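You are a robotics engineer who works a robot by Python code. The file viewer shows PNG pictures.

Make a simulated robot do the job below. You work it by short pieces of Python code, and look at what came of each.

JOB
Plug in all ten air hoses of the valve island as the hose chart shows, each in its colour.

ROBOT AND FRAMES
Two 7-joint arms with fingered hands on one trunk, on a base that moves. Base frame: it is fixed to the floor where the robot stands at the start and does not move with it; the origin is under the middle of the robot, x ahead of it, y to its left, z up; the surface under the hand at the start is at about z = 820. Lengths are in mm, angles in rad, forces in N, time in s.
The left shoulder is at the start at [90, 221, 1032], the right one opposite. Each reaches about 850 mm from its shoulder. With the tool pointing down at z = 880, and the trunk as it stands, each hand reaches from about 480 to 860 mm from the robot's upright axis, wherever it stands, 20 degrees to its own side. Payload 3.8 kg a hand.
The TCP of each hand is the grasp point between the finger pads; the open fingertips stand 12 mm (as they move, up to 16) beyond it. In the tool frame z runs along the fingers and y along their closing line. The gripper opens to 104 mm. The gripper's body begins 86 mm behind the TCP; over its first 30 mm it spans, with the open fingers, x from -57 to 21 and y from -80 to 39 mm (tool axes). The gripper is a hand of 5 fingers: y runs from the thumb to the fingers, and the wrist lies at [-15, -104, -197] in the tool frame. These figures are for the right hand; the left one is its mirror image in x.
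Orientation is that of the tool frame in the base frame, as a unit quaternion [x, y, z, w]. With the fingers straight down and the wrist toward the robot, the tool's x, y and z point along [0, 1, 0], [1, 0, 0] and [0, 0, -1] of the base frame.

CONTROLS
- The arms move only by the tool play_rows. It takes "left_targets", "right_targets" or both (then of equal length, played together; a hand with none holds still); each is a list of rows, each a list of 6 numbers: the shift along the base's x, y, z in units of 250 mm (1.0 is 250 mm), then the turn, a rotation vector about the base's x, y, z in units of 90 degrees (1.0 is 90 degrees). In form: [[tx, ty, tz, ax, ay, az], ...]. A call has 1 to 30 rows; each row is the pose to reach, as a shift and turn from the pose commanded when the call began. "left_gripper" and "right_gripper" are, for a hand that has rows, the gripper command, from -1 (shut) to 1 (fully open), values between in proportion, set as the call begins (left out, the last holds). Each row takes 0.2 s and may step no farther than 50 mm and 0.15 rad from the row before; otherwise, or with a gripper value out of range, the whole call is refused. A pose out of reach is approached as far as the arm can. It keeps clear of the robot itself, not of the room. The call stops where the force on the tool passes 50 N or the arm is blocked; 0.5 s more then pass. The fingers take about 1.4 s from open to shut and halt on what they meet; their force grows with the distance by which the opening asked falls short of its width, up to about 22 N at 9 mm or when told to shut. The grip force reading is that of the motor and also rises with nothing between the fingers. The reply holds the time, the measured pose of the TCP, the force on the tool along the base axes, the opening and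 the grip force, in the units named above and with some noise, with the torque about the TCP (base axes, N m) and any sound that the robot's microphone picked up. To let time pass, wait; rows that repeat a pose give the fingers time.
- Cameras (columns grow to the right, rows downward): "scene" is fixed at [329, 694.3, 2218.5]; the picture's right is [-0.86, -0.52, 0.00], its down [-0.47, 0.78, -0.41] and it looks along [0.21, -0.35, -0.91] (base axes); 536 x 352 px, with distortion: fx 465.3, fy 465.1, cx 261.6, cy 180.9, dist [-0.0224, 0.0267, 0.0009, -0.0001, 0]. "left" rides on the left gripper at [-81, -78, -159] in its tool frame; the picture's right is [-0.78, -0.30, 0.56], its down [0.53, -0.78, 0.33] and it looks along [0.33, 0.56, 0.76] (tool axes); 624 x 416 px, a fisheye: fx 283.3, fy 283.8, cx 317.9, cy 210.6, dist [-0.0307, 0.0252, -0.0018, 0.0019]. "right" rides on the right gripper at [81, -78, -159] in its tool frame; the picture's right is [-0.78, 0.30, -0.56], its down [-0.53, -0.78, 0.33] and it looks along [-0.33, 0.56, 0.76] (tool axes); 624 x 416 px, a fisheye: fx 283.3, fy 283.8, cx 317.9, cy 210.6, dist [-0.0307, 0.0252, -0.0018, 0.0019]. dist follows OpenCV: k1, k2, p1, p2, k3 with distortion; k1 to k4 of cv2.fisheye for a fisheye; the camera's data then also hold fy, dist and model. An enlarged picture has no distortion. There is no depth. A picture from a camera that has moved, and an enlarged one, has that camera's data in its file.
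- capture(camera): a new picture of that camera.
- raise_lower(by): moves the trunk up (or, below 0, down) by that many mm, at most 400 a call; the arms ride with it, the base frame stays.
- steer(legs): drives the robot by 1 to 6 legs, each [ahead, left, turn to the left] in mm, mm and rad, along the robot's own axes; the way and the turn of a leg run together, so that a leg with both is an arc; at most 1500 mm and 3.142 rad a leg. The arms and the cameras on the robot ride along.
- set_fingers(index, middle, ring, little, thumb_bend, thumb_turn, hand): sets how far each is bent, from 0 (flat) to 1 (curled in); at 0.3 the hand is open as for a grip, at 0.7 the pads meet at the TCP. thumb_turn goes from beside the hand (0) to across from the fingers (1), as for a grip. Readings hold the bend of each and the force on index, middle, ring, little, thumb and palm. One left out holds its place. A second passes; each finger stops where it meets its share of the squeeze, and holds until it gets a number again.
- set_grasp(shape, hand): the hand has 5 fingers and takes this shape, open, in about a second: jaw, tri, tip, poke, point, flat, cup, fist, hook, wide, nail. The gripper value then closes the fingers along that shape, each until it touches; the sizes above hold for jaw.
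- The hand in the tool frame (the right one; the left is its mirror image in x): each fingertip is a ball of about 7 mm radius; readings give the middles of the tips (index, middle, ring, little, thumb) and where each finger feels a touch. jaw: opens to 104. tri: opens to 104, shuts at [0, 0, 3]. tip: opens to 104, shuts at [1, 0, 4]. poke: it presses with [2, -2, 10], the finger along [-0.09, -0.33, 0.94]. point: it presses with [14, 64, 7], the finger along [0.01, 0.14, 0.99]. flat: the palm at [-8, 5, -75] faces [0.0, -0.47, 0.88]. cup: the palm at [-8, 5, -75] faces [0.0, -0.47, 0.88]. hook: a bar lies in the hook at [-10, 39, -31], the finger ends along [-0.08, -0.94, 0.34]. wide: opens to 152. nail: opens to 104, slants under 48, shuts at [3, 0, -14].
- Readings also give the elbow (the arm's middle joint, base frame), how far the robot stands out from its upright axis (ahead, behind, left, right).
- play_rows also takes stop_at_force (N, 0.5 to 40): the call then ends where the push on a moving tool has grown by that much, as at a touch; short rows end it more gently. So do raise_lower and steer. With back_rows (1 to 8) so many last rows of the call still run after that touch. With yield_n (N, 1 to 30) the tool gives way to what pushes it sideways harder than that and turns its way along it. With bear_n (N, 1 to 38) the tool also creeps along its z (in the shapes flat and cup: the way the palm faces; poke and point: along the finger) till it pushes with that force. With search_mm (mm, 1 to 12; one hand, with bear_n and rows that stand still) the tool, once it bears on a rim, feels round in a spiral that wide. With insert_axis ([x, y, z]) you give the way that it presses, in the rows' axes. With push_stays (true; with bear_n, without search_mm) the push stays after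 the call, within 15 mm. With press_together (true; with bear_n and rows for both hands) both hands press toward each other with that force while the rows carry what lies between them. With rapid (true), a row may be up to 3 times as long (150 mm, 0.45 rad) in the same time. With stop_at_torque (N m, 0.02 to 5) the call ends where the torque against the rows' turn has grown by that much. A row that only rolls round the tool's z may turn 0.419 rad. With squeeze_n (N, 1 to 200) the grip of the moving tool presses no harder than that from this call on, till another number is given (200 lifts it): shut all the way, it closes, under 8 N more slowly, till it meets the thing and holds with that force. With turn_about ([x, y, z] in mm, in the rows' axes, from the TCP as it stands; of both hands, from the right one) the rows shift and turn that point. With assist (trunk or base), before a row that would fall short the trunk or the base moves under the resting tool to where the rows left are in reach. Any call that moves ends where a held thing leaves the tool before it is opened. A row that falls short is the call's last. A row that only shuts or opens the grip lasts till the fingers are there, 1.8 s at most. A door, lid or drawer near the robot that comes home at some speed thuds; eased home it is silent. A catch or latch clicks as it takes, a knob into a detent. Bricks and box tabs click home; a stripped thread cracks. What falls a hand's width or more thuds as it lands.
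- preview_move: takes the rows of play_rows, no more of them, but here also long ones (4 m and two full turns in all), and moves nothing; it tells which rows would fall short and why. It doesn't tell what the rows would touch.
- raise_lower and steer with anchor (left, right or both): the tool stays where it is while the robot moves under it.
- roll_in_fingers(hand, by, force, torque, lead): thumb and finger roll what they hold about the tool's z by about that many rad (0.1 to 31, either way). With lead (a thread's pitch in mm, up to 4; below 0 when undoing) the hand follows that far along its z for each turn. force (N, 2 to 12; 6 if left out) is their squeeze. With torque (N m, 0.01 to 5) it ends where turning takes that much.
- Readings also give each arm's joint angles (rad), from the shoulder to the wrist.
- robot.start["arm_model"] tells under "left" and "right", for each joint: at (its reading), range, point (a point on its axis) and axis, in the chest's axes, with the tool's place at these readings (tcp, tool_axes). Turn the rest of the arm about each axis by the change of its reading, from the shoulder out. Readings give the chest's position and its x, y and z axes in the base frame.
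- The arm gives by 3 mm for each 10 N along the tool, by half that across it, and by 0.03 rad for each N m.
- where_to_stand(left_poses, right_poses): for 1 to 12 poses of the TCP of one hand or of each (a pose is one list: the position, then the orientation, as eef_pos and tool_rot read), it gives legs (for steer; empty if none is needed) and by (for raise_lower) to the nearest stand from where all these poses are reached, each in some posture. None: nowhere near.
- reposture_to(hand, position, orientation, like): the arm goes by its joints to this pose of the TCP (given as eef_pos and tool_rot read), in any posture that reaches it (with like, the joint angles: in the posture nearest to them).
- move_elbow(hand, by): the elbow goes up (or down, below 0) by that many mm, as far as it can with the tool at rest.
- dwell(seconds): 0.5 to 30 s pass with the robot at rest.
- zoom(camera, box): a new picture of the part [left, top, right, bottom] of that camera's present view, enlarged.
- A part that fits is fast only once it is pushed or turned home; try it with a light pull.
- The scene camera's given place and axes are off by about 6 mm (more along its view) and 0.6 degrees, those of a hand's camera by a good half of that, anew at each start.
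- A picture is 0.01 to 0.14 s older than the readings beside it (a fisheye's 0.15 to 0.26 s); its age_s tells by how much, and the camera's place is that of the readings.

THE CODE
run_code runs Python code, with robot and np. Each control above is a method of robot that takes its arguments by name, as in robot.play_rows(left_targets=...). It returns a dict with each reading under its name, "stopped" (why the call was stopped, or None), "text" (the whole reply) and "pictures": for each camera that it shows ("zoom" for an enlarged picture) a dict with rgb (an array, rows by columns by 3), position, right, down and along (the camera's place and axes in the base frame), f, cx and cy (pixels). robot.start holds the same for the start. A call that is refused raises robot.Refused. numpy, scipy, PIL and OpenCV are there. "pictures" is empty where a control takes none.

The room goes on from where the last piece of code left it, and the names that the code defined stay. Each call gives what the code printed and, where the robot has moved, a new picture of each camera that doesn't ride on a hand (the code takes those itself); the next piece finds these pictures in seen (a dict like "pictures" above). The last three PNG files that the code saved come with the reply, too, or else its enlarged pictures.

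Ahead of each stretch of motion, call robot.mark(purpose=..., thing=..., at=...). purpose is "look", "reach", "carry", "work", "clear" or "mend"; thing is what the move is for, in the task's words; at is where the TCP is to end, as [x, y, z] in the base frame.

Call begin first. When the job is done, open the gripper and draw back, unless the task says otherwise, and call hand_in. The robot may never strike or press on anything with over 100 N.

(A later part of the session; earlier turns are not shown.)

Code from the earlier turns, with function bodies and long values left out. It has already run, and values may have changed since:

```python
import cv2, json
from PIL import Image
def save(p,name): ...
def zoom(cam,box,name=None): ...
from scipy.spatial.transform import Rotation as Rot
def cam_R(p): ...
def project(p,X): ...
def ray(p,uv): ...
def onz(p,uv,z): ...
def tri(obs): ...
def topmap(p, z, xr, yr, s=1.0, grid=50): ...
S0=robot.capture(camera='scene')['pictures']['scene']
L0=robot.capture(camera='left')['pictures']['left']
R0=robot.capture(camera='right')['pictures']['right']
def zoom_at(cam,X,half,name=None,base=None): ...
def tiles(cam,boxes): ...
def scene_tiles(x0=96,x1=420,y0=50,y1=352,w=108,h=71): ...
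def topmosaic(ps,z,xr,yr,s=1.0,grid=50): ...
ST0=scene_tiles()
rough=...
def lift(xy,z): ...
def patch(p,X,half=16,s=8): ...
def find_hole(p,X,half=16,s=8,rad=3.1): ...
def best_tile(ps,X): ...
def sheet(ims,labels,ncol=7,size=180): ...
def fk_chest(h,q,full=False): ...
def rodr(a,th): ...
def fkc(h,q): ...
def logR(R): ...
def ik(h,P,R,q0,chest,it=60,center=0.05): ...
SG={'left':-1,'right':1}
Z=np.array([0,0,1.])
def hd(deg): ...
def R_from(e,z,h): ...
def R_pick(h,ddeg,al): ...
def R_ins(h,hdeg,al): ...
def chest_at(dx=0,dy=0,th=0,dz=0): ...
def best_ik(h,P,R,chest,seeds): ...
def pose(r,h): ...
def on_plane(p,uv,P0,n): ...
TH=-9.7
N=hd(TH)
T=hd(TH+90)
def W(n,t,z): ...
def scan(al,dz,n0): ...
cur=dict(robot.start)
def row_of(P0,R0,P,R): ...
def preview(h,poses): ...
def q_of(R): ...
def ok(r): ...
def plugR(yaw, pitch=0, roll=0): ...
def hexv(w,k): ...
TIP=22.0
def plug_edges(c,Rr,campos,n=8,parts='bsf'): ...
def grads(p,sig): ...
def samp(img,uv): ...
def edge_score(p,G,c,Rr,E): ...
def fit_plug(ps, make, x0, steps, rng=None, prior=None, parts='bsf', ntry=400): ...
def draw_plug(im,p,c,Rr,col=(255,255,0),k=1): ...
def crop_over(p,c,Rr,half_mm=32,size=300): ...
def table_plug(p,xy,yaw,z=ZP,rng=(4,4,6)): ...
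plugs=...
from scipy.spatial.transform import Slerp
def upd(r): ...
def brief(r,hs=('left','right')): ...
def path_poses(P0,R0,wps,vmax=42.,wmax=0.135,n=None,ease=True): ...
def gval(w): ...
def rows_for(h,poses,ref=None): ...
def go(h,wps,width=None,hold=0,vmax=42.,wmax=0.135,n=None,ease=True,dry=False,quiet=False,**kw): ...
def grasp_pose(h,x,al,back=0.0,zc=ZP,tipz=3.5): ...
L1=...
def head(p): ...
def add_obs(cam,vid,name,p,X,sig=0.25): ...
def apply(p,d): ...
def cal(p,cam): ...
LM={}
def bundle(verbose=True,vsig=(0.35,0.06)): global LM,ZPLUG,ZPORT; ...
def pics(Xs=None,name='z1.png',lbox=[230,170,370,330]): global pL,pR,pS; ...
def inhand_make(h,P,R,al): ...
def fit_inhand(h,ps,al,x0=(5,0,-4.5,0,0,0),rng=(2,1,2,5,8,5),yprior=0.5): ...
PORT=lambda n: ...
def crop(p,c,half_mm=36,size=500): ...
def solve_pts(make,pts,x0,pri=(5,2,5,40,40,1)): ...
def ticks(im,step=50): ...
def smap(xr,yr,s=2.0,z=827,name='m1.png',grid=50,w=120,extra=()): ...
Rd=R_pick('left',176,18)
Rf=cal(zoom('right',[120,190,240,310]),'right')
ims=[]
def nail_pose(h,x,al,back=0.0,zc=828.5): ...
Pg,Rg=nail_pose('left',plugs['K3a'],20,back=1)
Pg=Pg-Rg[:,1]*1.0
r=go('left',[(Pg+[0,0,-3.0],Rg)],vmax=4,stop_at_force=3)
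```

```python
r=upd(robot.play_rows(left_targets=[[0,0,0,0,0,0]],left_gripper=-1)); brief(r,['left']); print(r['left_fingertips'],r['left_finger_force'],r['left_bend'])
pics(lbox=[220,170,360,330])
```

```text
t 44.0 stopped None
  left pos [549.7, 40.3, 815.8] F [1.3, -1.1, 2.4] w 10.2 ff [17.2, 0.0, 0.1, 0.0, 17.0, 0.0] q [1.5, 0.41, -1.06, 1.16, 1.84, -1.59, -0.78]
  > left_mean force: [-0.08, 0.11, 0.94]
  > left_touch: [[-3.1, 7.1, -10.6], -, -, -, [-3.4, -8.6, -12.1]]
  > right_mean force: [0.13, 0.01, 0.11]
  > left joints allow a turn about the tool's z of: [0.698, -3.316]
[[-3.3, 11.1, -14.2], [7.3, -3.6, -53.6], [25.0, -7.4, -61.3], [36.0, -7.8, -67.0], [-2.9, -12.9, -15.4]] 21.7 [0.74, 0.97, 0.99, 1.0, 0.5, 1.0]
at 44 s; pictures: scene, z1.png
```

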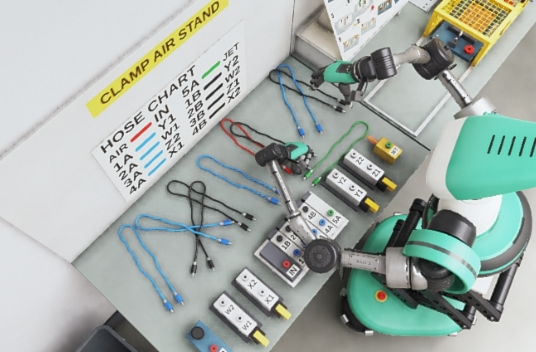

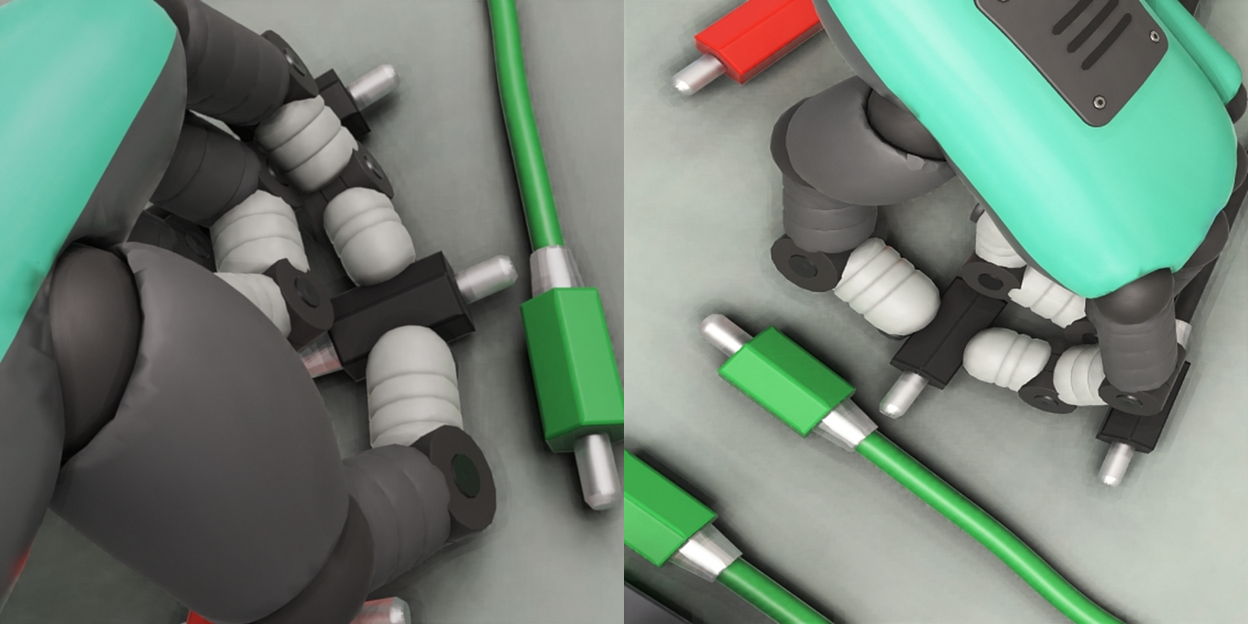

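```python
r=upd(robot.play_rows(left_targets=[[0,0,z/250,0,0,0] for z in (4,12,20)])); brief(r,['left']); print(r['left_fingertips'],r['left_finger_force'])
pics(lbox=[220,170,360,330],name='z0.png')
if r['stopped'] is None and r['left_gripper_width']>7:
    P,R=pose(cur,'left')
    Ri=R_ins('left',TH-30,20); mid=Slerp([0,1],Rot.from_matrix([R,Ri]))
    robot.mark(purpose='carry',thing='black hose plug to 1B',at=[490,313,903])
    wps=[(P+[-3,25,40],mid(0.2).as_matrix()),(np.array([560,150,935.]),mid(0.75).as_matrix())]
    r=go('left',wps,vmax=30,wmax=0.12); print(r['left_fingertips'],r['left_finger_force'],r['left_torque'],r['left_bend'],r['left_elbow'])
    pics(lbox=[220,170,360,330])
```

```text
t 45.1 stopped None
  left pos [550.3, 41.7, 833.2] F [1.1, 0.3, -0.8] w 9.2 ff [17.0, 0.0, 0.1, 0.0, 15.6, 0.1] q [1.52, 0.41, -1.05, 1.17, 1.84, -1.62, -0.75]
  > left_touch: [[-4.7, 7.0, -10.5], -, -, -, [-3.7, -7.4, -11.5]]
  > left joints allow a turn about the tool's z of: [0.698, -3.316]
[[-4.0, 11.0, -13.6], [8.2, -1.9, -59.0], [25.9, -5.3, -65.8], [37.1, -5.1, -69.6], [-2.9, -12.9, -15.4]] 21.7
t 48.0 stopped None
  left pos [560.6, 150.1, 935.7] F [0.5, 0.5, -0.1] w 8.6 ff [18.2, 0.0, 0.1, 0.1, 16.4, 0.1] q [1.12, 1.0, -0.53, 1.83, 2.02, -1.22, -1.76]
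  > left_touch: [[-2.0, 6.4, -10.1], -, -, -, [-3.2, -7.4, -12.1]]
  > left joints allow a turn about the tool's z of: [2.094, -1.047]
[[-2.9, 11.0, -14.0], [8.2, -1.9, -59.0], [25.9, -5.3, -65.8], [37.1, -5.1, -69.6], [-4.6, -12.5, -15.9]] 22.2 [0.02, -0.02, 0.02] [0.74, 1.0, 1.0, 1.0, 0.5, 1.0] [235.5, 456.8, 933.2]
at 48 s; pictures: scene, z0.png, z1.png
```

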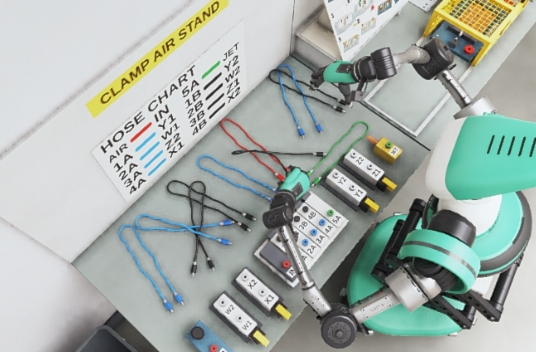

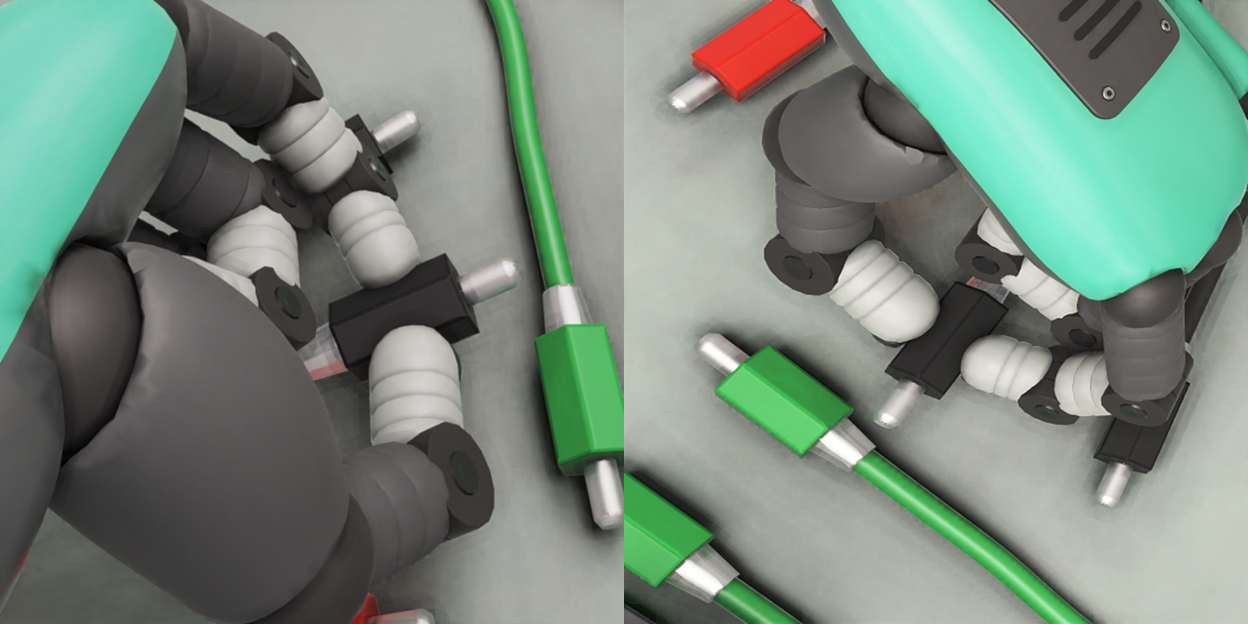

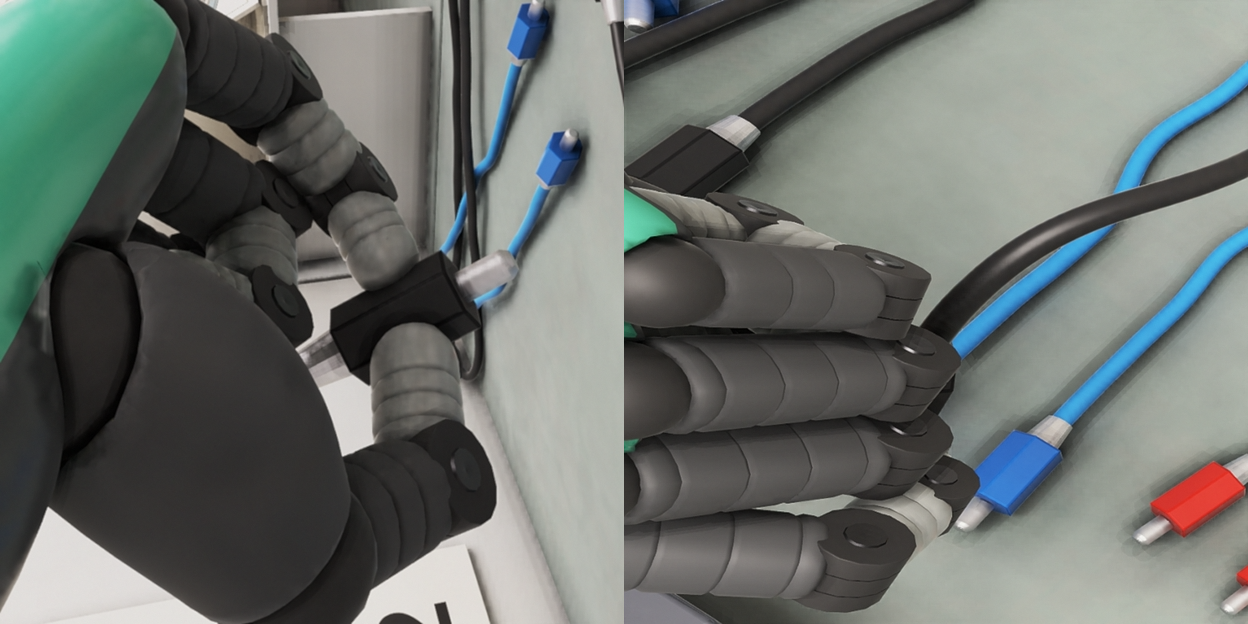

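```python
def hand_make(h,P,R,al):
    a=np.radians(al); ax=np.array([SG[h]*np.cos(a),0,np.sin(a)]); up=np.array([SG[h]*np.sin(a),0,-np.cos(a)]); B=np.array([ax,np.cross(up,ax),up]).T
    c0=np.array([SG[h]*3.2,-0.7,-12.5])
    def make(x): return P+R@(c0+B@np.array(x[:3])),R@B@plugR(x[3],x[4],x[5])
    return make
def cam_pose_tool(p,h):
    # tool pose that belongs to a hand picture's header
    Rc=np.array([[0.78*-1,SG[h]*0.30,SG[h]*-0.56],[SG[h]*-0.53,-0.78,0.33],[SG[h]*-0.33,0.56,0.76]])
    return Rc
p0=L0; P0_,R0_=pose(robot.start,'left')
CT={}
for h,pp in [('left',L0),('right',R0 if isinstance(R0,dict) else None)]:
    P0_,R0_=pose(robot.start,h); CT[h]=(np.array([SG[h]*81.,-78,-159]),R0_.T@cam_R(pp).T); print(h,R0_.T@(pp['position']-P0_),CT[h][1].T.round(3))
def tool_pic(p,h):
    # the same picture, with its camera given in the tool frame (calibrated)
    q=dict(p); q['position']=CT[h][0].copy(); q['right'],q['down'],q['along']=CT[h][1].T; return cal(q,h)
def inhand(h,al,x0=(1,0,0,0,0,0),rng=(4,1,2,6,10,8),name='s1.png',box=None,pri=(6,0.7,2.5,8,20,12),show=True):
    p=zoom(h,box or ([262,212,352,302] if h=='left' else [284,212,374,302])); q=tool_pic(p,h); make=hand_make(h,np.zeros(3),np.eye(3),al); x0=np.array(x0,float)
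    prior=lambda x:0.004*(((x-x0*[1,0,1,0,1,0])/np.array(pri))**2).sum()
    x,s=fit_plug([q],make,x0,[1,.5,1,3,3,5],rng=rng,prior=prior,ntry=800); c,Rr=make(x)
    cq=crop(q,c,32,520); im=(255*(cq['rgb']/255.)**0.7).astype(np.uint8); draw_plug(im,cq,c,Rr)
    if name: Image.fromarray(im).save(name)
    print('in hand',x.round(1),'score %.2f'%s,'centre',c.round(1),'axis',Rr[:,0].round(3),'alpha %.1f'%np.degrees(np.arcsin(Rr[2,0])))
    return c,Rr[:,0],x,im
c_t,a_t,x,im=inhand('left',20)
def chest_now(): return np.array(cur['chest position']),np.array(cur['chest axes']).T
for hh in [10,0,-10,-20]:
    Ri=R_ins('left',TH+hh,18); Pi=LM['1B']+[0,0,13]-Ri@c_t
    q,e,m,pts=ik('left',Pi,Ri,cur['left_joint angles'],chest_now()); cam=Pi+Ri@[-86,-86,-170]
    print(hh,round(e),round(m,2),q.round(2),'elbow',pts[3].round(),'cam n,t,z',round(cam@N),round(cam@T),round(cam[2]))
```

```text
left [ -80.85499444  -78.40614174 -157.92557365] [[-0.776 -0.299  0.555]
 [ 0.537 -0.776  0.332]
 [ 0.331  0.555  0.763]]
right [  80.8  -78.6 -158.9] [[-0.776  0.297 -0.557]
 [-0.535 -0.777  0.331]
 [-0.335  0.555  0.761]]
in hand [-0.   0.6 -1.4  2.7 -6.7 -1.5] score 0.36 centre [ -2.7  -0.1 -11.2] axis [-0.972  0.047  0.229] alpha 13.2
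10 0 0.21 [ 2.2   2.01 -2.04  2.3   2.31 -0.41 -2.37] elbow [ -0. 496. 985.] cam n,t,z 242 447 868
0 0 0.34 [ 2.36  1.99 -2.14  2.18  2.47 -0.65 -2.57] elbow [ 15. 498. 972.] cam n,t,z 255 479 868
-10 0 0.27 [ 2.45  1.91 -2.21  2.04  2.6  -0.86 -2.71] elbow [ 37. 504. 975.] cam n,t,z 272 508 868
-20 0 0.59 [ 0.17  0.83  0.49  1.9   2.1  -1.42 -2.42] elbow [ 95. 445. 842.] cam n,t,z 295 534 868
at 48 s; pictures: s1.png
```

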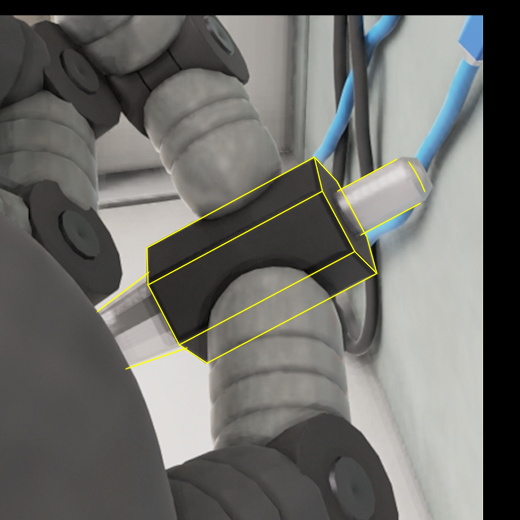

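```python
def chain(a,b,ra,rb,n): return [list(np.array(a,float)+(np.array(b,float)-a)*t)+[ra+(rb-ra)*t] for t in np.linspace(0,1,n)]
def hand_spheres(w=24):
    # e (toward index side), y, z, radius; w = distance of the two tip middles
    g=w/2; S=[];Nm=[]
    def add(n,l): S.extend(l); Nm.extend([n]*len(l))
    add('idx',chain((2.5,g-0.5,-14),(0.5,g+16,-17),7,8,3)+chain((0.5,g+16,-17),(3,g*0.7+36,-39),8,9,4)[1:]+chain((3,g*0.7+36,-39),(5,25,-75),9,11,4)[1:])
    add('thumb',chain((2.5,-g-0.5,-15.5),(0,-g-23,-20),8,10,4)+chain((0,-g-23,-20),(5,-48,-52),10,13,4)[1:]+chain((6,-50,-62),(6,-48,-90),18,19,3))
    for e,dz in [(-10,0),(-26,-7),(-40,-13)]:
        add('curl',chain((e,3,-32+dz),(e,27,-38+dz),8.5,9,3)+chain((e,27,-38+dz),(e,22,-75+dz),9,10,3)[1:]+[[e,-4,-48+dz,7.5]])
    for e in (6,-18,-42): add('palm',chain((e,15,-80),(e*0.7-4,-38,-115),17,20,4))
    add('flange',[[-15,-62,-140,40],[-15,-85,-172,38],[-15,-104,-197,42]])
    add('boom',chain((20,-78,-158),(80,-84,-167),9,8,6))
    add('cam',[[84,-84,-167,22]])
    return np.array(S),Nm
def spheres_w(h,P,R,w=24):
    S,Nm=hand_spheres(w); return P+(S[:,:3]*[SG[h],1,1])@R.T,S[:,3],Nm
def overlay_hand(p,h,w=24,P=None,R=None):
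    if P is None: P,R=pose(cur,h)
    X,rr,_=spheres_w(h,P,R,w); im=p['rgb'].copy()
    for x,r_ in zip(X,rr):
        u,v=project(p,x); cv2.circle(im,(int(u),int(v)),int(r_*p['f']/((x-p['position'])@p['along'])),(255,255,0),1)
    return im
P,R=pose(cur,'left')
a=overlay_hand(cal(zoom_at('scene',P+R@[0,-40,-90],60,None,S0),'scene'),'left'); b=overlay_hand(cal(zoom_at('right',P+R@[0,-20,-70],85),'right'),'left')
Image.fromarray(np.hstack([cv2.resize(a,None,fx=624/351,fy=624/351)[:624],b])).save('s1.png')
print({n:(round(LM[n]@N,1),round(LM[n]@T,1)) for n in rough if n in LM})
```

```text
{'AIR': (np.float64(367.7), np.float64(746.3)), 'W2': (np.float64(432.4), np.float64(640.9)), 'W1': (np.float64(367.3), np.float64(641.2)), 'X2': (np.float64(431.9), np.float64(545.9)), 'X1': (np.float64(366.9), np.float64(546.1)), 'IN': (np.float64(366.5), np.float64(440.1)), '1A': (np.float64(366.3), np.float64(393.1)), '2A': (np.float64(366.1), np.float64(352.1)), '3A': (np.float64(366.0), np.float64(311.0)), '4A': (np.float64(365.8), np.float64(270.1)), '5A': (np.float64(365.6), np.float64(229.0)), '1B': (np.float64(431.4), np.float64(392.8)), '2B': (np.float64(431.2), np.float64(351.8)), '3B': (np.float64(431.0), np.float64(310.8)), '4B': (np.float64(430.8), np.float64(269.8)), 'Y2': (np.float64(430.3), np.float64(115.6)), 'Y1': (np.float64(365.3), np.float64(115.9)), 'Z2': (np.float64(430.0), np.float64(20.6)), 'Z1': (np.float64(365.0), np.float64(21.0)), 'JET': (np.float64(364.6), np.float64(-81.5))}
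at 48 s; pictures: s1.png
```

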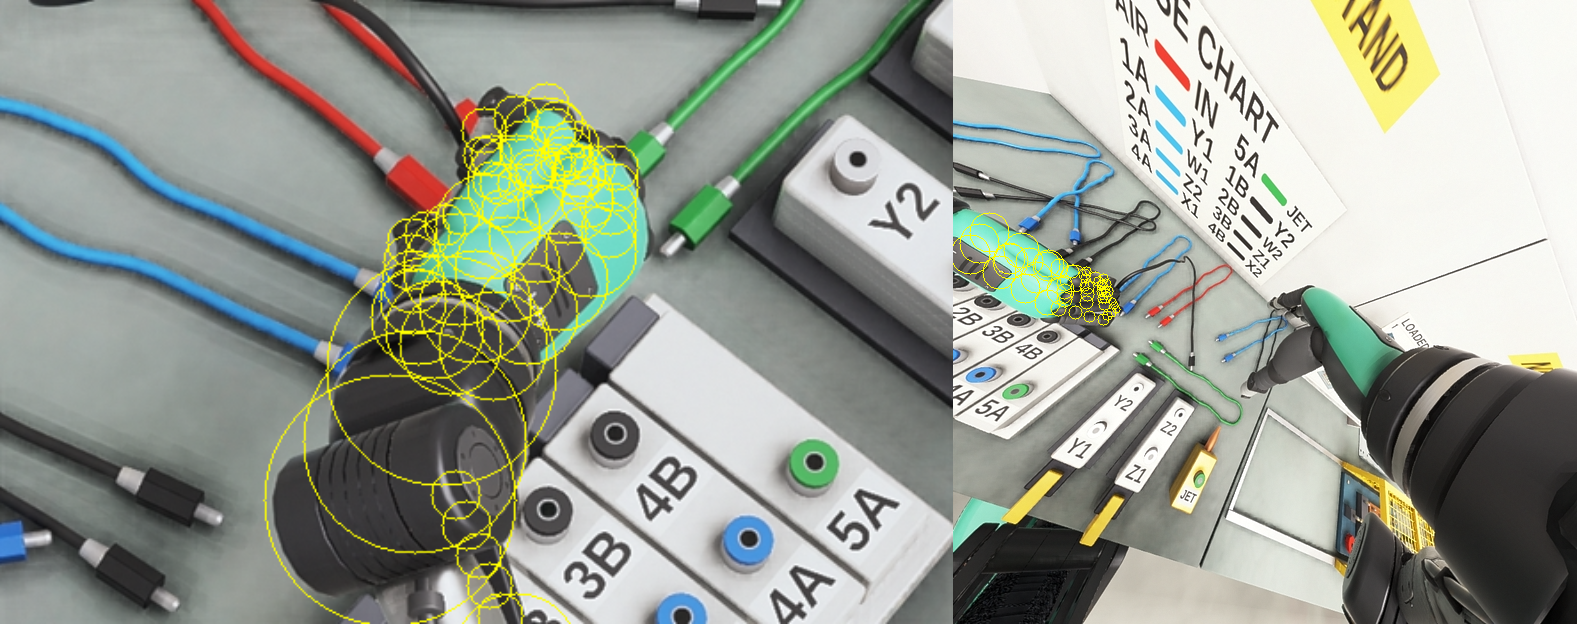

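```python
def box_edges(b):
    n0,n1,t0,t1,z0,z1=b; V=np.array([W(n,t,z) for n in (n0,n1) for t in (t0,t1) for z in (z0,z1)])
    return [(V[i],V[j]) for i in range(8) for j in range(i+1,8) if bin(i^j).count('1')==1]
BOX={'isl':(322,452,208,462,820,873),'islbase':(310,468,196,478,820,830),'sol':(452,468,212,410,820,866),'table':(251,900,-700,855,700,820),
 'JET':(322,400,-108,-56,820,873),'nozzle':(400,440,-90,-72,840,865),'AIR':(322,458,718,775,820,873),'knob':(415,450,728,764,873,895)}
for k,t in [('W',641),('X',546),('Y',116),('Z',21)]:
    BOX[k]=(317,450,t-22,t+22,820,873); BOX[k+'blk']=(283,317,t-19,t+19,820,855); BOX[k+'arm']=(262,308,t-10,t+10,850,868)
def draw_boxes(p,keys=None,k=1):
    im=cv2.resize(p['rgb'],None,fx=k,fy=k,interpolation=cv2.INTER_CUBIC)
    for n,b in BOX.items():
        if keys and n not in keys: continue
        for a,c in box_edges(b):
            X=a+(c-a)*np.linspace(0,1,12)[:,None]
            if ((X-p['position'])@p['along']).min()<20: continue
            u=project(p,X)*k+(k-1)/2; cv2.polylines(im,[u.astype(np.int32)],False,(255,0,255),1,cv2.LINE_AA)
    return im
a=draw_boxes(cal(L1,'left'),k=2)[100:832,600:]; b=draw_boxes(cal(L0,'left'),k=2)[300:832,400:]
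Image.fromarray(a).save('s1.png'); Image.fromarray(b).save('s2.png')
P0_,R0_=pose(robot.start,'left'); X=P0_+R0_@[-84,-84,-167]
Image.fromarray(overlay_hand(cal(best_tile(ST0,X),'scene'),'left',118,P0_,R0_)).save('s3.png')
```

```text
at 48 s; pictures: s1.png, s2.png, s3.png
```

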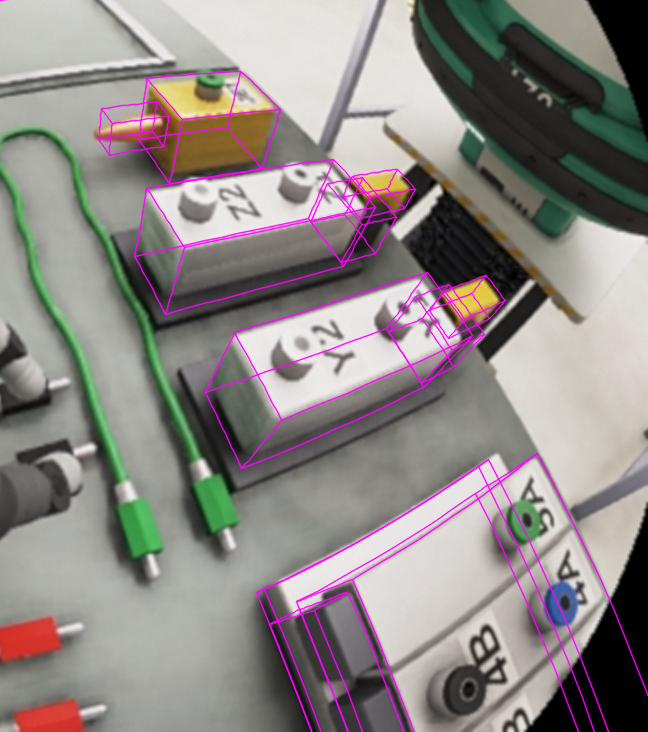

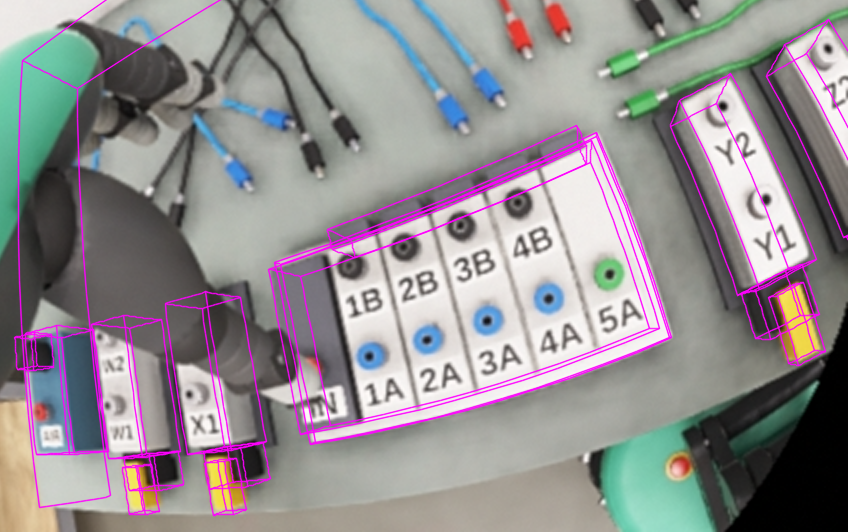

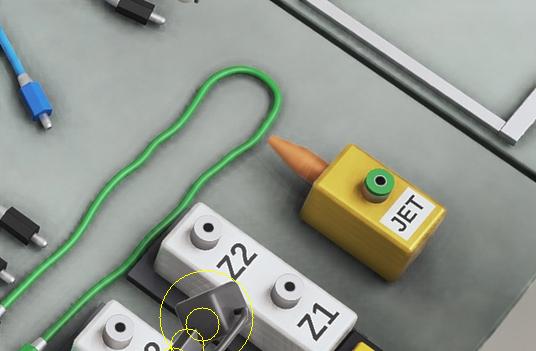

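```python
_hs=hand_spheres
def hand_spheres(w=24):
    S,Nm=_hs(w); S[-1]=[86,-84,-166,21]; return S,Nm
PLUGGED=[]
def clearance(h,P,R,w=24,skip=(),loose={}):
    X,rr,Nm=spheres_w(h,P,R,w); Q=np.c_[X@N,X@T,X[:,2]]; out=[]
    for n,b in BOX.items():
        if n in skip: continue
        lo=np.array(b[0::2]); hi=np.array(b[1::2]); d=np.linalg.norm(np.maximum(np.maximum(lo-Q,Q-hi),0),axis=1)-rr; out.append((n,d))
    for n in rough:
        if n in skip: continue
        r2=np.linalg.norm(X[:,:2]-LM[n][:2],axis=1)
        out.append(('c'+n,np.hypot(np.maximum(r2-9.5,0),np.maximum(X[:,2]-885,0))-rr))
        if n in PLUGGED:
            out.append(('P'+n,np.minimum(np.hypot(np.maximum(r2-8,0),np.maximum(X[:,2]-909,0)),np.hypot(np.maximum(r2-5,0),np.maximum(X[:,2]-920,0)))-rr))
            out.append(('h'+n,np.hypot(np.maximum(r2-3,0),np.maximum(X[:,2]-950,0))-rr+6))
    for n,x in loose.items():
        c=np.array([x[0],x[1],827.5]); d=hd(x[2]); a=(X-c)@d; rad=np.linalg.norm(X-c-np.outer(a,d),axis=1)
        out.append((n,np.minimum(np.hypot(np.maximum(rad-7.8,0),np.maximum(abs(a)-12,0)),np.hypot(np.maximum(rad-4,0),np.maximum(abs(a)-22,0)))-rr))
    res=sorted([(round(float(d.min()),1),n,Nm[int(d.argmin())]) for n,d in out])
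    return res
def path_clear(h,poses,w=24,skip=(),k=3,loose={}):
    best={}
    for i,(P,R) in enumerate(poses):
        for d,n,part in clearance(h,P,R,w,skip,loose)[:4]:
            if n not in best or d<best[n][0]: best[n]=(d,n,part,i)
    return sorted(best.values())[:k]
def align(R,a_t,frac=1.0):
    v=R@a_t; rv=np.cross(v,-Z); s=np.linalg.norm(rv)
    return R if s<1e-9 else rodr(rv/s,np.arctan2(s,-v[2])*frac)@R
def ins_pose(h,port,c_t,a_t,hh,gap,al=None,frac=1.0):
    # gap: height of the stem tip over the port's top
    R=align(R_ins(h,TH+hh,al if al is not None else np.degrees(np.arcsin(a_t[2]))),a_t,frac)
    return np.r_[LM[port][:2],ZPORT+gap]-R@(c_t+TIP*a_t),R
for hh in [5,0,-5,-10]:
    Pi,Ri=ins_pose('left','1B',c_t,a_t,hh,-10,al=17,frac=0.3); print(hh,clearance('left',Pi,Ri)[:5])
Ph,Rh=ins_pose('left','1B',c_t,a_t,-3,10,al=17,frac=0.3)
P,R=pose(cur,'left'); mid=Slerp([0,1],Rot.from_matrix([R,Rh]))
wps=[(Ph+[12,-25,45],mid(0.85).as_matrix()),(Ph,Rh)]
print(path_clear('left',path_poses(P,R,wps,vmax=10,wmax=0.04),k=5)); r=go('left',wps,dry=True)
```

```text
5 [(5.4, 'cIN', 'thumb'), (5.7, 'c1B', 'idx'), (7.6, 'c2B', 'idx'), (12.3, 'c2A', 'palm'), (12.4, 'c1A', 'palm')]
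0 [(5.7, 'c1B', 'idx'), (6.2, 'cIN', 'thumb'), (7.8, 'c2B', 'idx'), (10.8, 'c1A', 'palm'), (14.9, 'c2A', 'palm')]
-5 [(5.7, 'c1B', 'idx'), (8.2, 'c2B', 'idx'), (8.3, 'cIN', 'thumb'), (10.2, 'c1A', 'palm'), (15.6, 'c2A', 'idx')]
-10 [(1.0, 'Xblk', 'cam'), (5.7, 'c1B', 'idx'), (8.7, 'Xarm', 'cam'), (8.9, 'c2B', 'idx'), (9.6, 'cIN', 'thumb')]
[(25.6, 'c1B', 'thumb', 22), (26.4, 'cIN', 'thumb', 22), (27.5, 'c2B', 'idx', 22), (29.7, 'Xblk', 'cam', 22), (31.0, 'Xarm', 'cam', 21)]
7 rows: every row is in reach
at 48 s; pictures: scene
```

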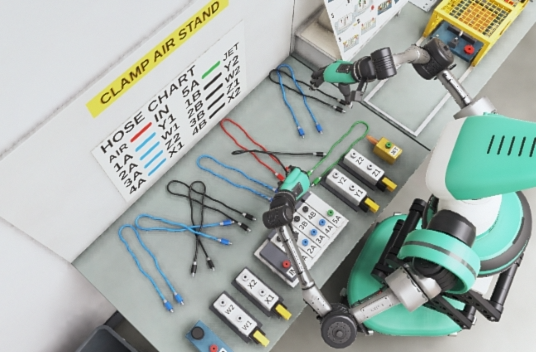

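```python
r=go('left',wps,vmax=32,wmax=0.1); print(r['left_fingertips'],r['left_finger_force'],r['left_elbow'],r['chest position'],Ph.round(1))
c_t,a_t,x,im=inhand('left',20,x0=x,name=None)
pL=zoom('left',[270,170,400,300]); q=cal(pL,'left'); P,R=pose(cur,'left')
def draw_port(im,q,X,col=(0,255,0)):
    for rad in (3.55,9.5):
        u=project(q,X+rad*np.array([hd(a) for a in range(0,360,10)])); cv2.polylines(im,[(u*16).astype(np.int32)],True,col,1,cv2.LINE_AA,4)
im2=(255*(pL['rgb']/255.)**0.7).astype(np.uint8)
for n in ['1B','2B','3B','4B','1A','2A']: draw_port(im2,q,LM[n])
Image.fromarray(np.hstack([cv2.resize(im,(624,624)),im2])).save('s1.png')
print('tip',(P+R@(c_t+TIP*a_t)-LM['1B']).round(1),'axis',(R@a_t).round(3))
save(robot.capture(camera='left')['pictures']['left'],'left.png')
```

```text
t 50.8 stopped None
  left pos [501.7, 311.2, 916.3] F [0.4, -0.8, 0.1] w 8.5 ff [19.7, 0.0, 0.1, 0.1, 17.2, 0.0] q [1.76, 1.91, -1.61, 2.16, 2.88, -0.63, -2.89]
  > left_touch: [[-2.1, 5.9, -10.6], -, -, -, [-4.2, -7.4, -11.3]]
  > left joints allow a turn about the tool's z of: [1.92, -1.047]
[[-4.2, 11.0, -14.0], [8.2, -1.9, -59.0], [25.9, -5.3, -65.8], [37.1, -5.1, -69.6], [-3.1, -12.9, -15.1]] 22.1 [24.9, 505.7, 1033.8] [52.6, -0.1, 1041.5] [503.7 312.4 916.3]
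in hand [ 1.1 -0.5  1.   0.9 -6.6  1.7] score 0.38 centre [ -4.6  -1.2 -13. ] axis [-0.972  0.015  0.233] alpha 13.4
tip [-3.8  1.2  8.7] axis [-0.047  0.011 -0.999]
at 51 s; pictures: scene, s1.png, left.png
```

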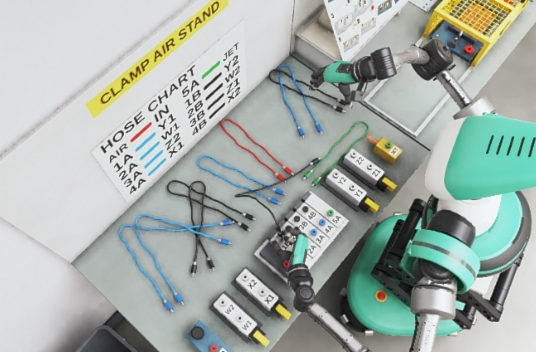

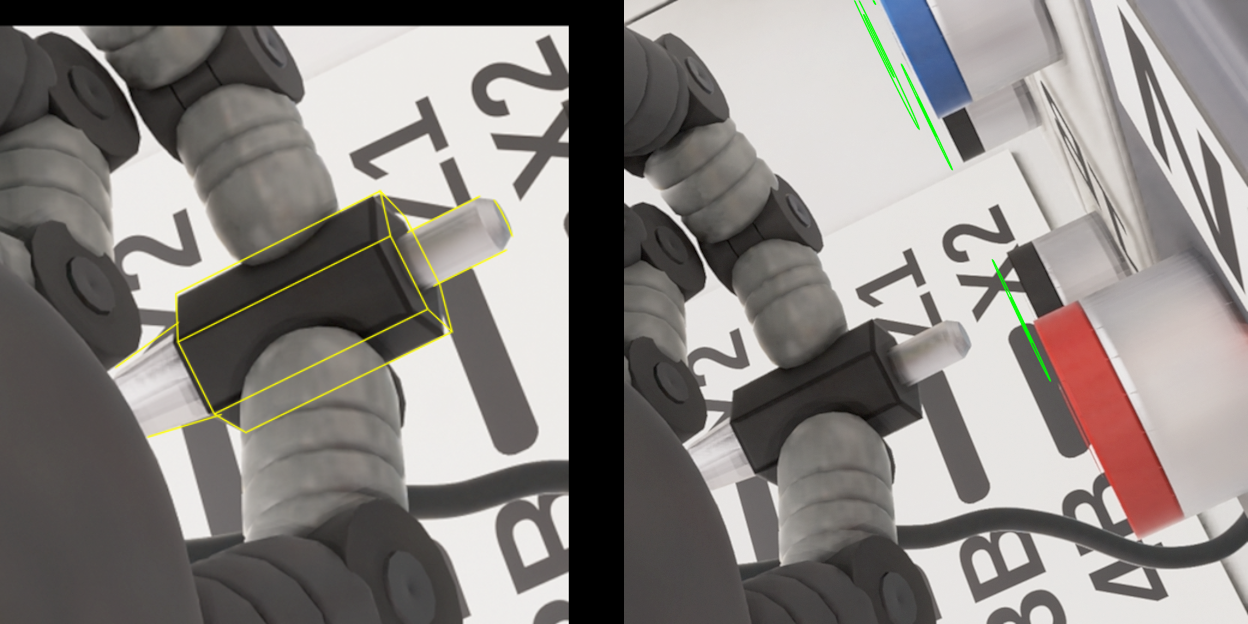

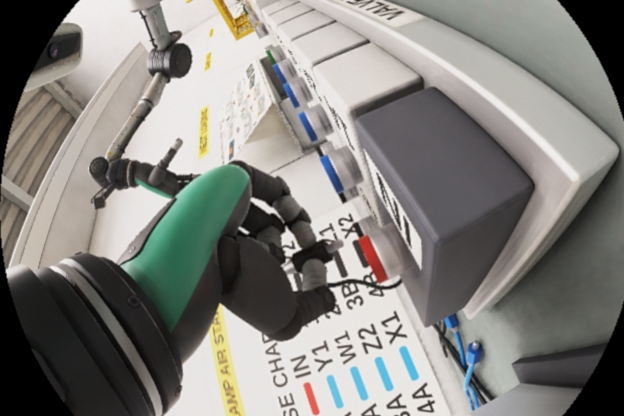

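```python
pS=cal(zoom_at('scene',LM['1B']+[0,0,10],44,None,S0),'scene'); cq=crop(pS,LM['1B']+[0,0,10],45,700)
im=cq['rgb'].copy(); draw_port(im,cq,LM['1B']); draw_port(im,cq,LM['2B']); 
Rr=R@np.array([a_t,np.cross([0,0,1],a_t)/np.linalg.norm(np.cross([0,0,1],a_t)),np.cross(a_t,np.cross([0,0,1],a_t)/np.linalg.norm(np.cross([0,0,1],a_t)))]).T
im2=im.copy(); draw_plug(im2,cq,P+R@c_t,Rr)
Image.fromarray(np.hstack([im,im2])).save('s1.png')
```

```text
at 51 s; pictures: s1.png
```

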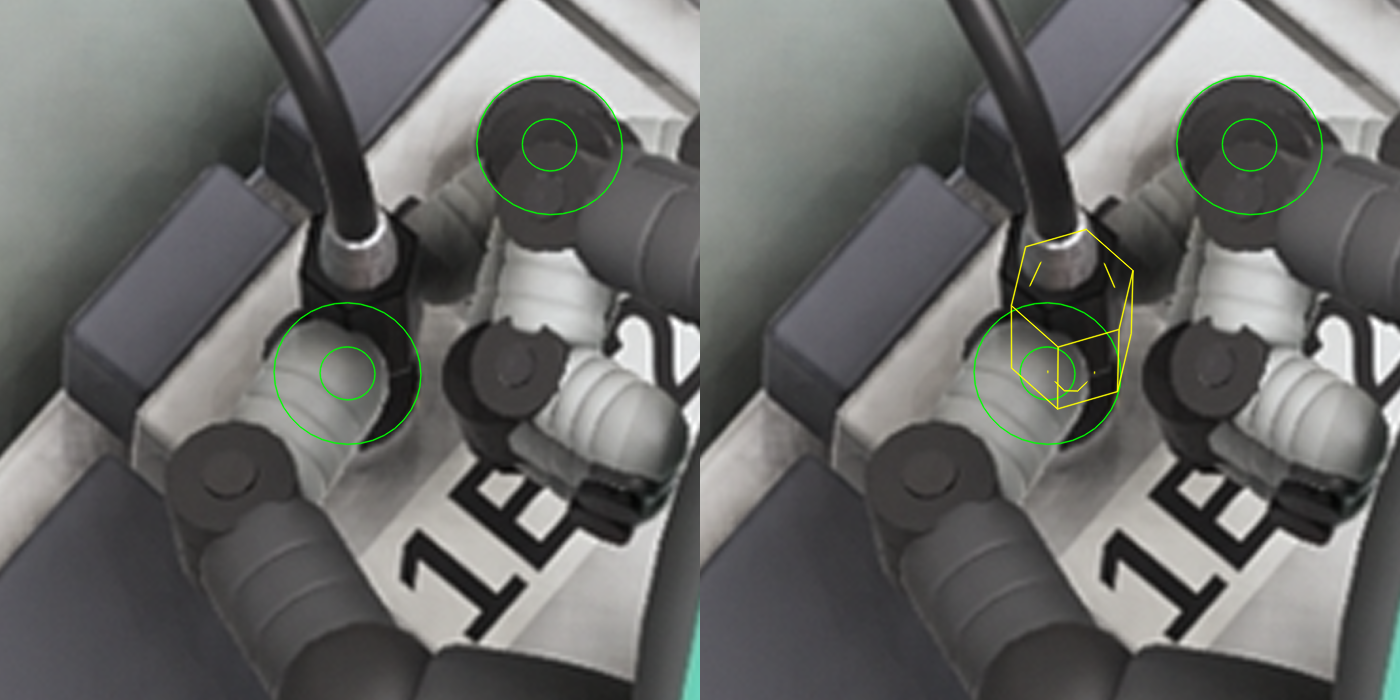

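```python
def to_tool(p,P,R):
    q=dict(p); q['position']=R.T@(p['position']-P)
    for k in ('right','down','along'): q[k]=R.T@p[k]
    return q
qL=tool_pic(zoom('left',[262,212,352,302]),'left'); qS=to_tool(cq,P,R); make=hand_make('left',np.zeros(3),np.eye(3),20)
cprev,Rprev=make(x)
pts=[(qL,m,project(qL,cprev+Rprev@np.array(m,float))) for m in [(22,0,0),(-12,0,0)]]+[(qS,(-22,0,0),(354,236)),(qS,(-12,0,0),(360,263))]
x1,e=solve_pts(make,pts,x,pri=(20,20,20,10,10,1)); print(x1.round(1),e.round(1))
x2,s=fit_plug([qL,qS],make,x1,[.5,.5,.5,2,2,4],rng=[.7,.7,.7,2,2,8]); c_t,Rr=make(x2); a_t=Rr[:,0]; print(x2.round(1),s,c_t.round(1),a_t.round(3))
ims=[]
for q in (crop(qL,c_t,32,520),crop(qS,c_t,32,520)):
    im=(255*(q['rgb']/255.)**0.7).astype(np.uint8); draw_plug(im,q,c_t,Rr); ims.append(im)
Image.fromarray(np.hstack(ims)).save('s1.png')
print('tip',(P+R@(c_t+TIP*a_t)-LM['1B']).round(1),'axis',(R@a_t).round(3))
```

```text
[ 0.8  0.7 -2.3  1.5 -7.   1.7] [-1.   0.2  1.6  0.7  1.5 -0.  -0.3 -0.1 -0.   0.1 -0.2  0.1 -0.  -0. ]
[  1.5   0.9  -2.2  -2.  -12.5   1.7] 0.2682681197616269 [ -3.8   0.2 -10. ] [-0.991 -0.034  0.131]
tip [-3.1  0.7  8.8] axis [-0.136  0.081 -0.987]
at 51 s; pictures: s1.png
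```

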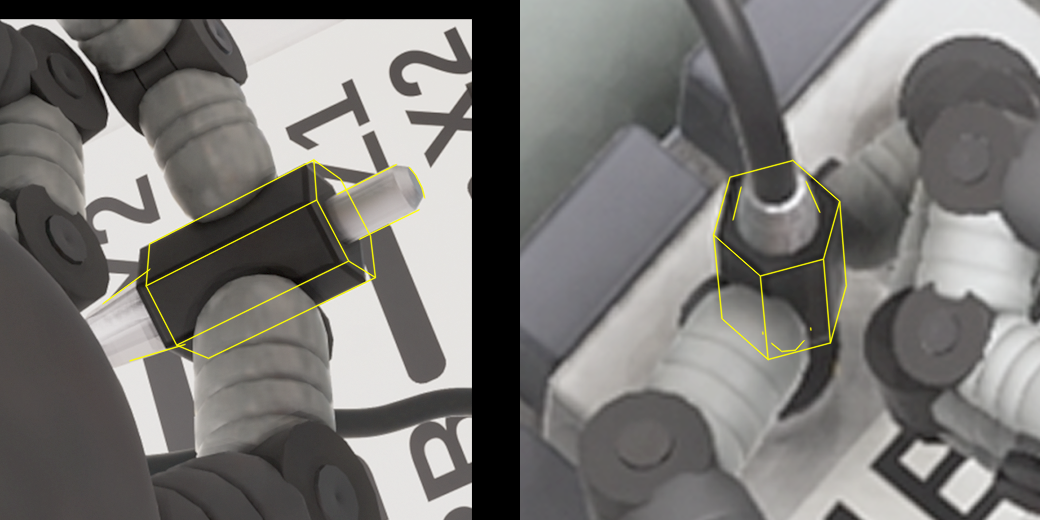

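```python
c_t,Rr=make(x1); a_t=Rr[:,0]; d=(P+R@(c_t+TIP*a_t)-LM['1B']); print(d.round(1),(R@a_t).round(3))
robot.mark(purpose='work',thing='push the plug into 1B',at=[float(v) for v in P-d+[0,0,-10]])
Pa=P-d*[1,1,0]
r=go('left',[(Pa+[0,0,-5],R),(Pa+[0,0,-d[2]-11],R)],vmax=4,stop_at_force=5)
P,R=pose(cur,'left'); print('tip',(P+R@(c_t+TIP*a_t)-LM['1B']).round(1),r['left_torque'])
def side(h='left',ports=(),name='s1.png'):
    p=zoom(h,[255,185,385,315] if h=='left' else [251,185,381,315]); q=cal(p,h); im=(255*(p['rgb']/255.)**0.7).astype(np.uint8)
    for n in ports: draw_port(im,q,LM[n])
    if name: Image.fromarray(im).save(name)
    return im
side('left',['1B','2B'])
```

```text
[-1.3 -0.9  9.2] [-0.058  0.002 -0.998]
t 52.8 stopped stopped in row 6 (left hand): the force on the tool changed by as much as was asked; the commanded pose now lies on the row's line, as far along as the tool got
  left pos [503.8, 312.0, 905.5] F [0.4, 0.5, 0.6] w 8.5 ff [20.2, 0.0, 0.0, 0.1, 18.4, 0.0] q [1.93, 1.9, -1.81, 2.14, 2.82, -0.64, -2.89]
  > left_touch: [[-1.4, 6.6, -10.3], -, -, -, [-3.3, -8.5, -12.3]]
  > left joints allow a turn about the tool's z of: [1.92, -0.873]
  > stopped in row 6 (left hand): the force on the tool changed by as much as was asked; the commanded pose now lies on the row's line, as far along as the tool got
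tip [ 1.  -0.2 -1.6] [0.01, 0.04, -0.03]
at 53 s; pictures: scene, s1.png
```

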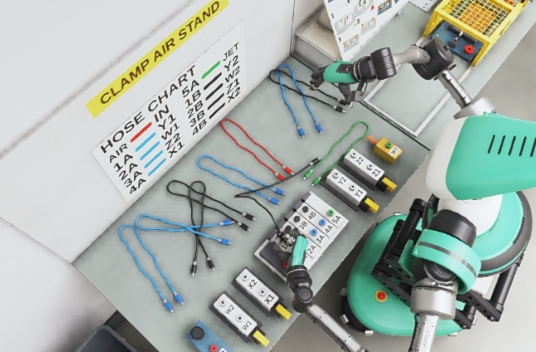

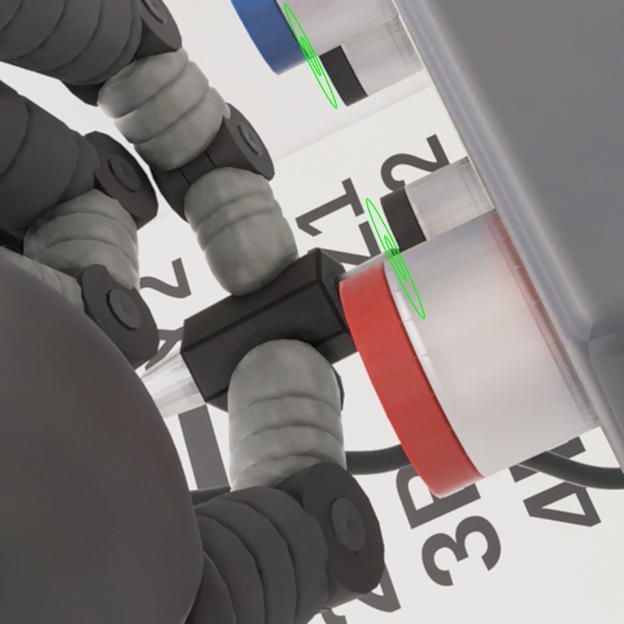

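```python
r=upd(robot.play_rows(left_targets=[[0,0,0,0,0,0]]*2,bear_n=12,search_mm=4,insert_axis=[0,0,-1])); brief(r,['left']); print(r['left_fingertips'],r['left_torque'])
P,R=pose(cur,'left'); print('tip',(P+R@(c_t+TIP*a_t)-LM['1B']).round(1))
a=side('left',['1B','2B'],None)
pS=cal(zoom_at('scene',LM['1B']+[0,0,10],44,None,S0),'scene'); cq=crop(pS,LM['1B']+[0,0,10],45,624); im=cq['rgb'].copy(); draw_port(im,cq,LM['1B'])
Image.fromarray(np.hstack([a,im])).save('s1.png')
```

```text
t 69.7 stopped None
  left pos [506.1, 311.4, 899.2] F [-4.6, 0.0, 6.0] w 9.2 ff [21.5, 0.0, 0.0, 0.2, 20.3, 0.1] q [1.93, 1.88, -1.82, 2.13, 2.82, -0.63, -2.88]
  > left_mean force: [0.31, -0.06, 5.39]
  > left_touch: [[-1.9, 6.6, -10.3], -, -, -, [-2.3, -7.2, -11.0]]
  > right_mean force: [-0.04, -0.02, -0.01]
  > left joints allow a turn about the tool's z of: [2.094, -0.873]
  > the left tool went since the first touch: [1.3, 0.4, -5.1]
[[-3.5, 11.6, -14.9], [8.2, -1.9, -59.0], [25.9, -5.3, -65.8], [37.1, -5.1, -69.6], [-4.1, -13.3, -14.3]] [0.04, 0.1, 0.03]
tip [ 2.8 -1.2 -7.7]
at 70 s; pictures: scene, s1.png
```

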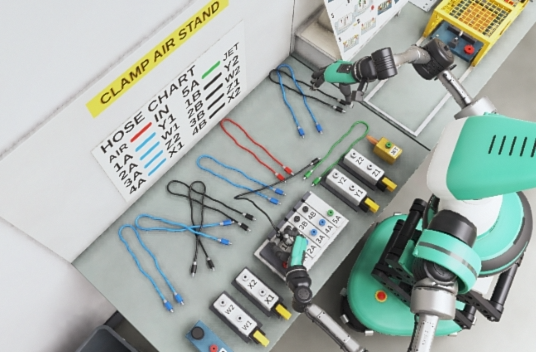

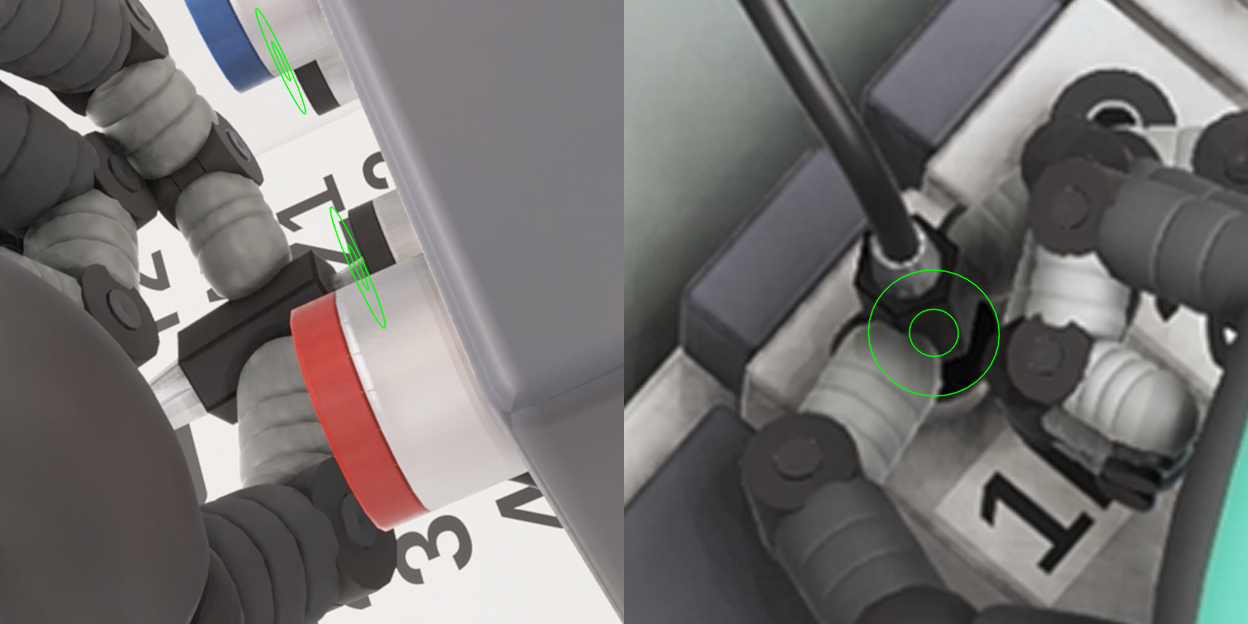

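```python
r=upd(robot.play_rows(left_targets=[[-1.5/250,0,0,0,0,0],[-3/250,0,0,0,0,0],[-3/250,0,0,0,0,0]],bear_n=18,insert_axis=[0,0,-1])); brief(r,['left']); print(r['left_fingertips'],r['left_torque'])
P,R=pose(cur,'left'); print('tip',(P+R@(c_t+TIP*a_t)-LM['1B']).round(1))
a=side('left',['1B','2B'],None)
pS=cal(zoom_at('scene',LM['1B']+[0,0,10],44,None,S0),'scene'); cq=crop(pS,LM['1B']+[0,0,10],45,624); im=cq['rgb'].copy(); draw_port(im,cq,LM['1B'])
Image.fromarray(np.hstack([a,im])).save('s1.png')
```

```text
t 70.7 stopped None
  left pos [504.3, 311.3, 896.9] F [0.6, 0.1, 13.1] w 9.1 ff [21.3, 0.0, 0.1, 0.0, 21.3, 0.0] q [1.93, 1.89, -1.83, 2.13, 2.83, -0.62, -2.9]
  > left_touch: [[-1.5, 5.4, -10.5], -, -, -, [-2.0, -8.4, -11.6]]
  > left joints allow a turn about the tool's z of: [1.92, -0.873]
[[-3.5, 11.6, -14.9], [8.2, -1.9, -59.0], [25.9, -5.3, -65.8], [37.1, -5.1, -69.6], [-2.0, -13.4, -15.6]] [0.04, 0.17, 0.03]
tip [  1.1  -1.2 -10.1]
at 71 s; pictures: scene, s1.png
```

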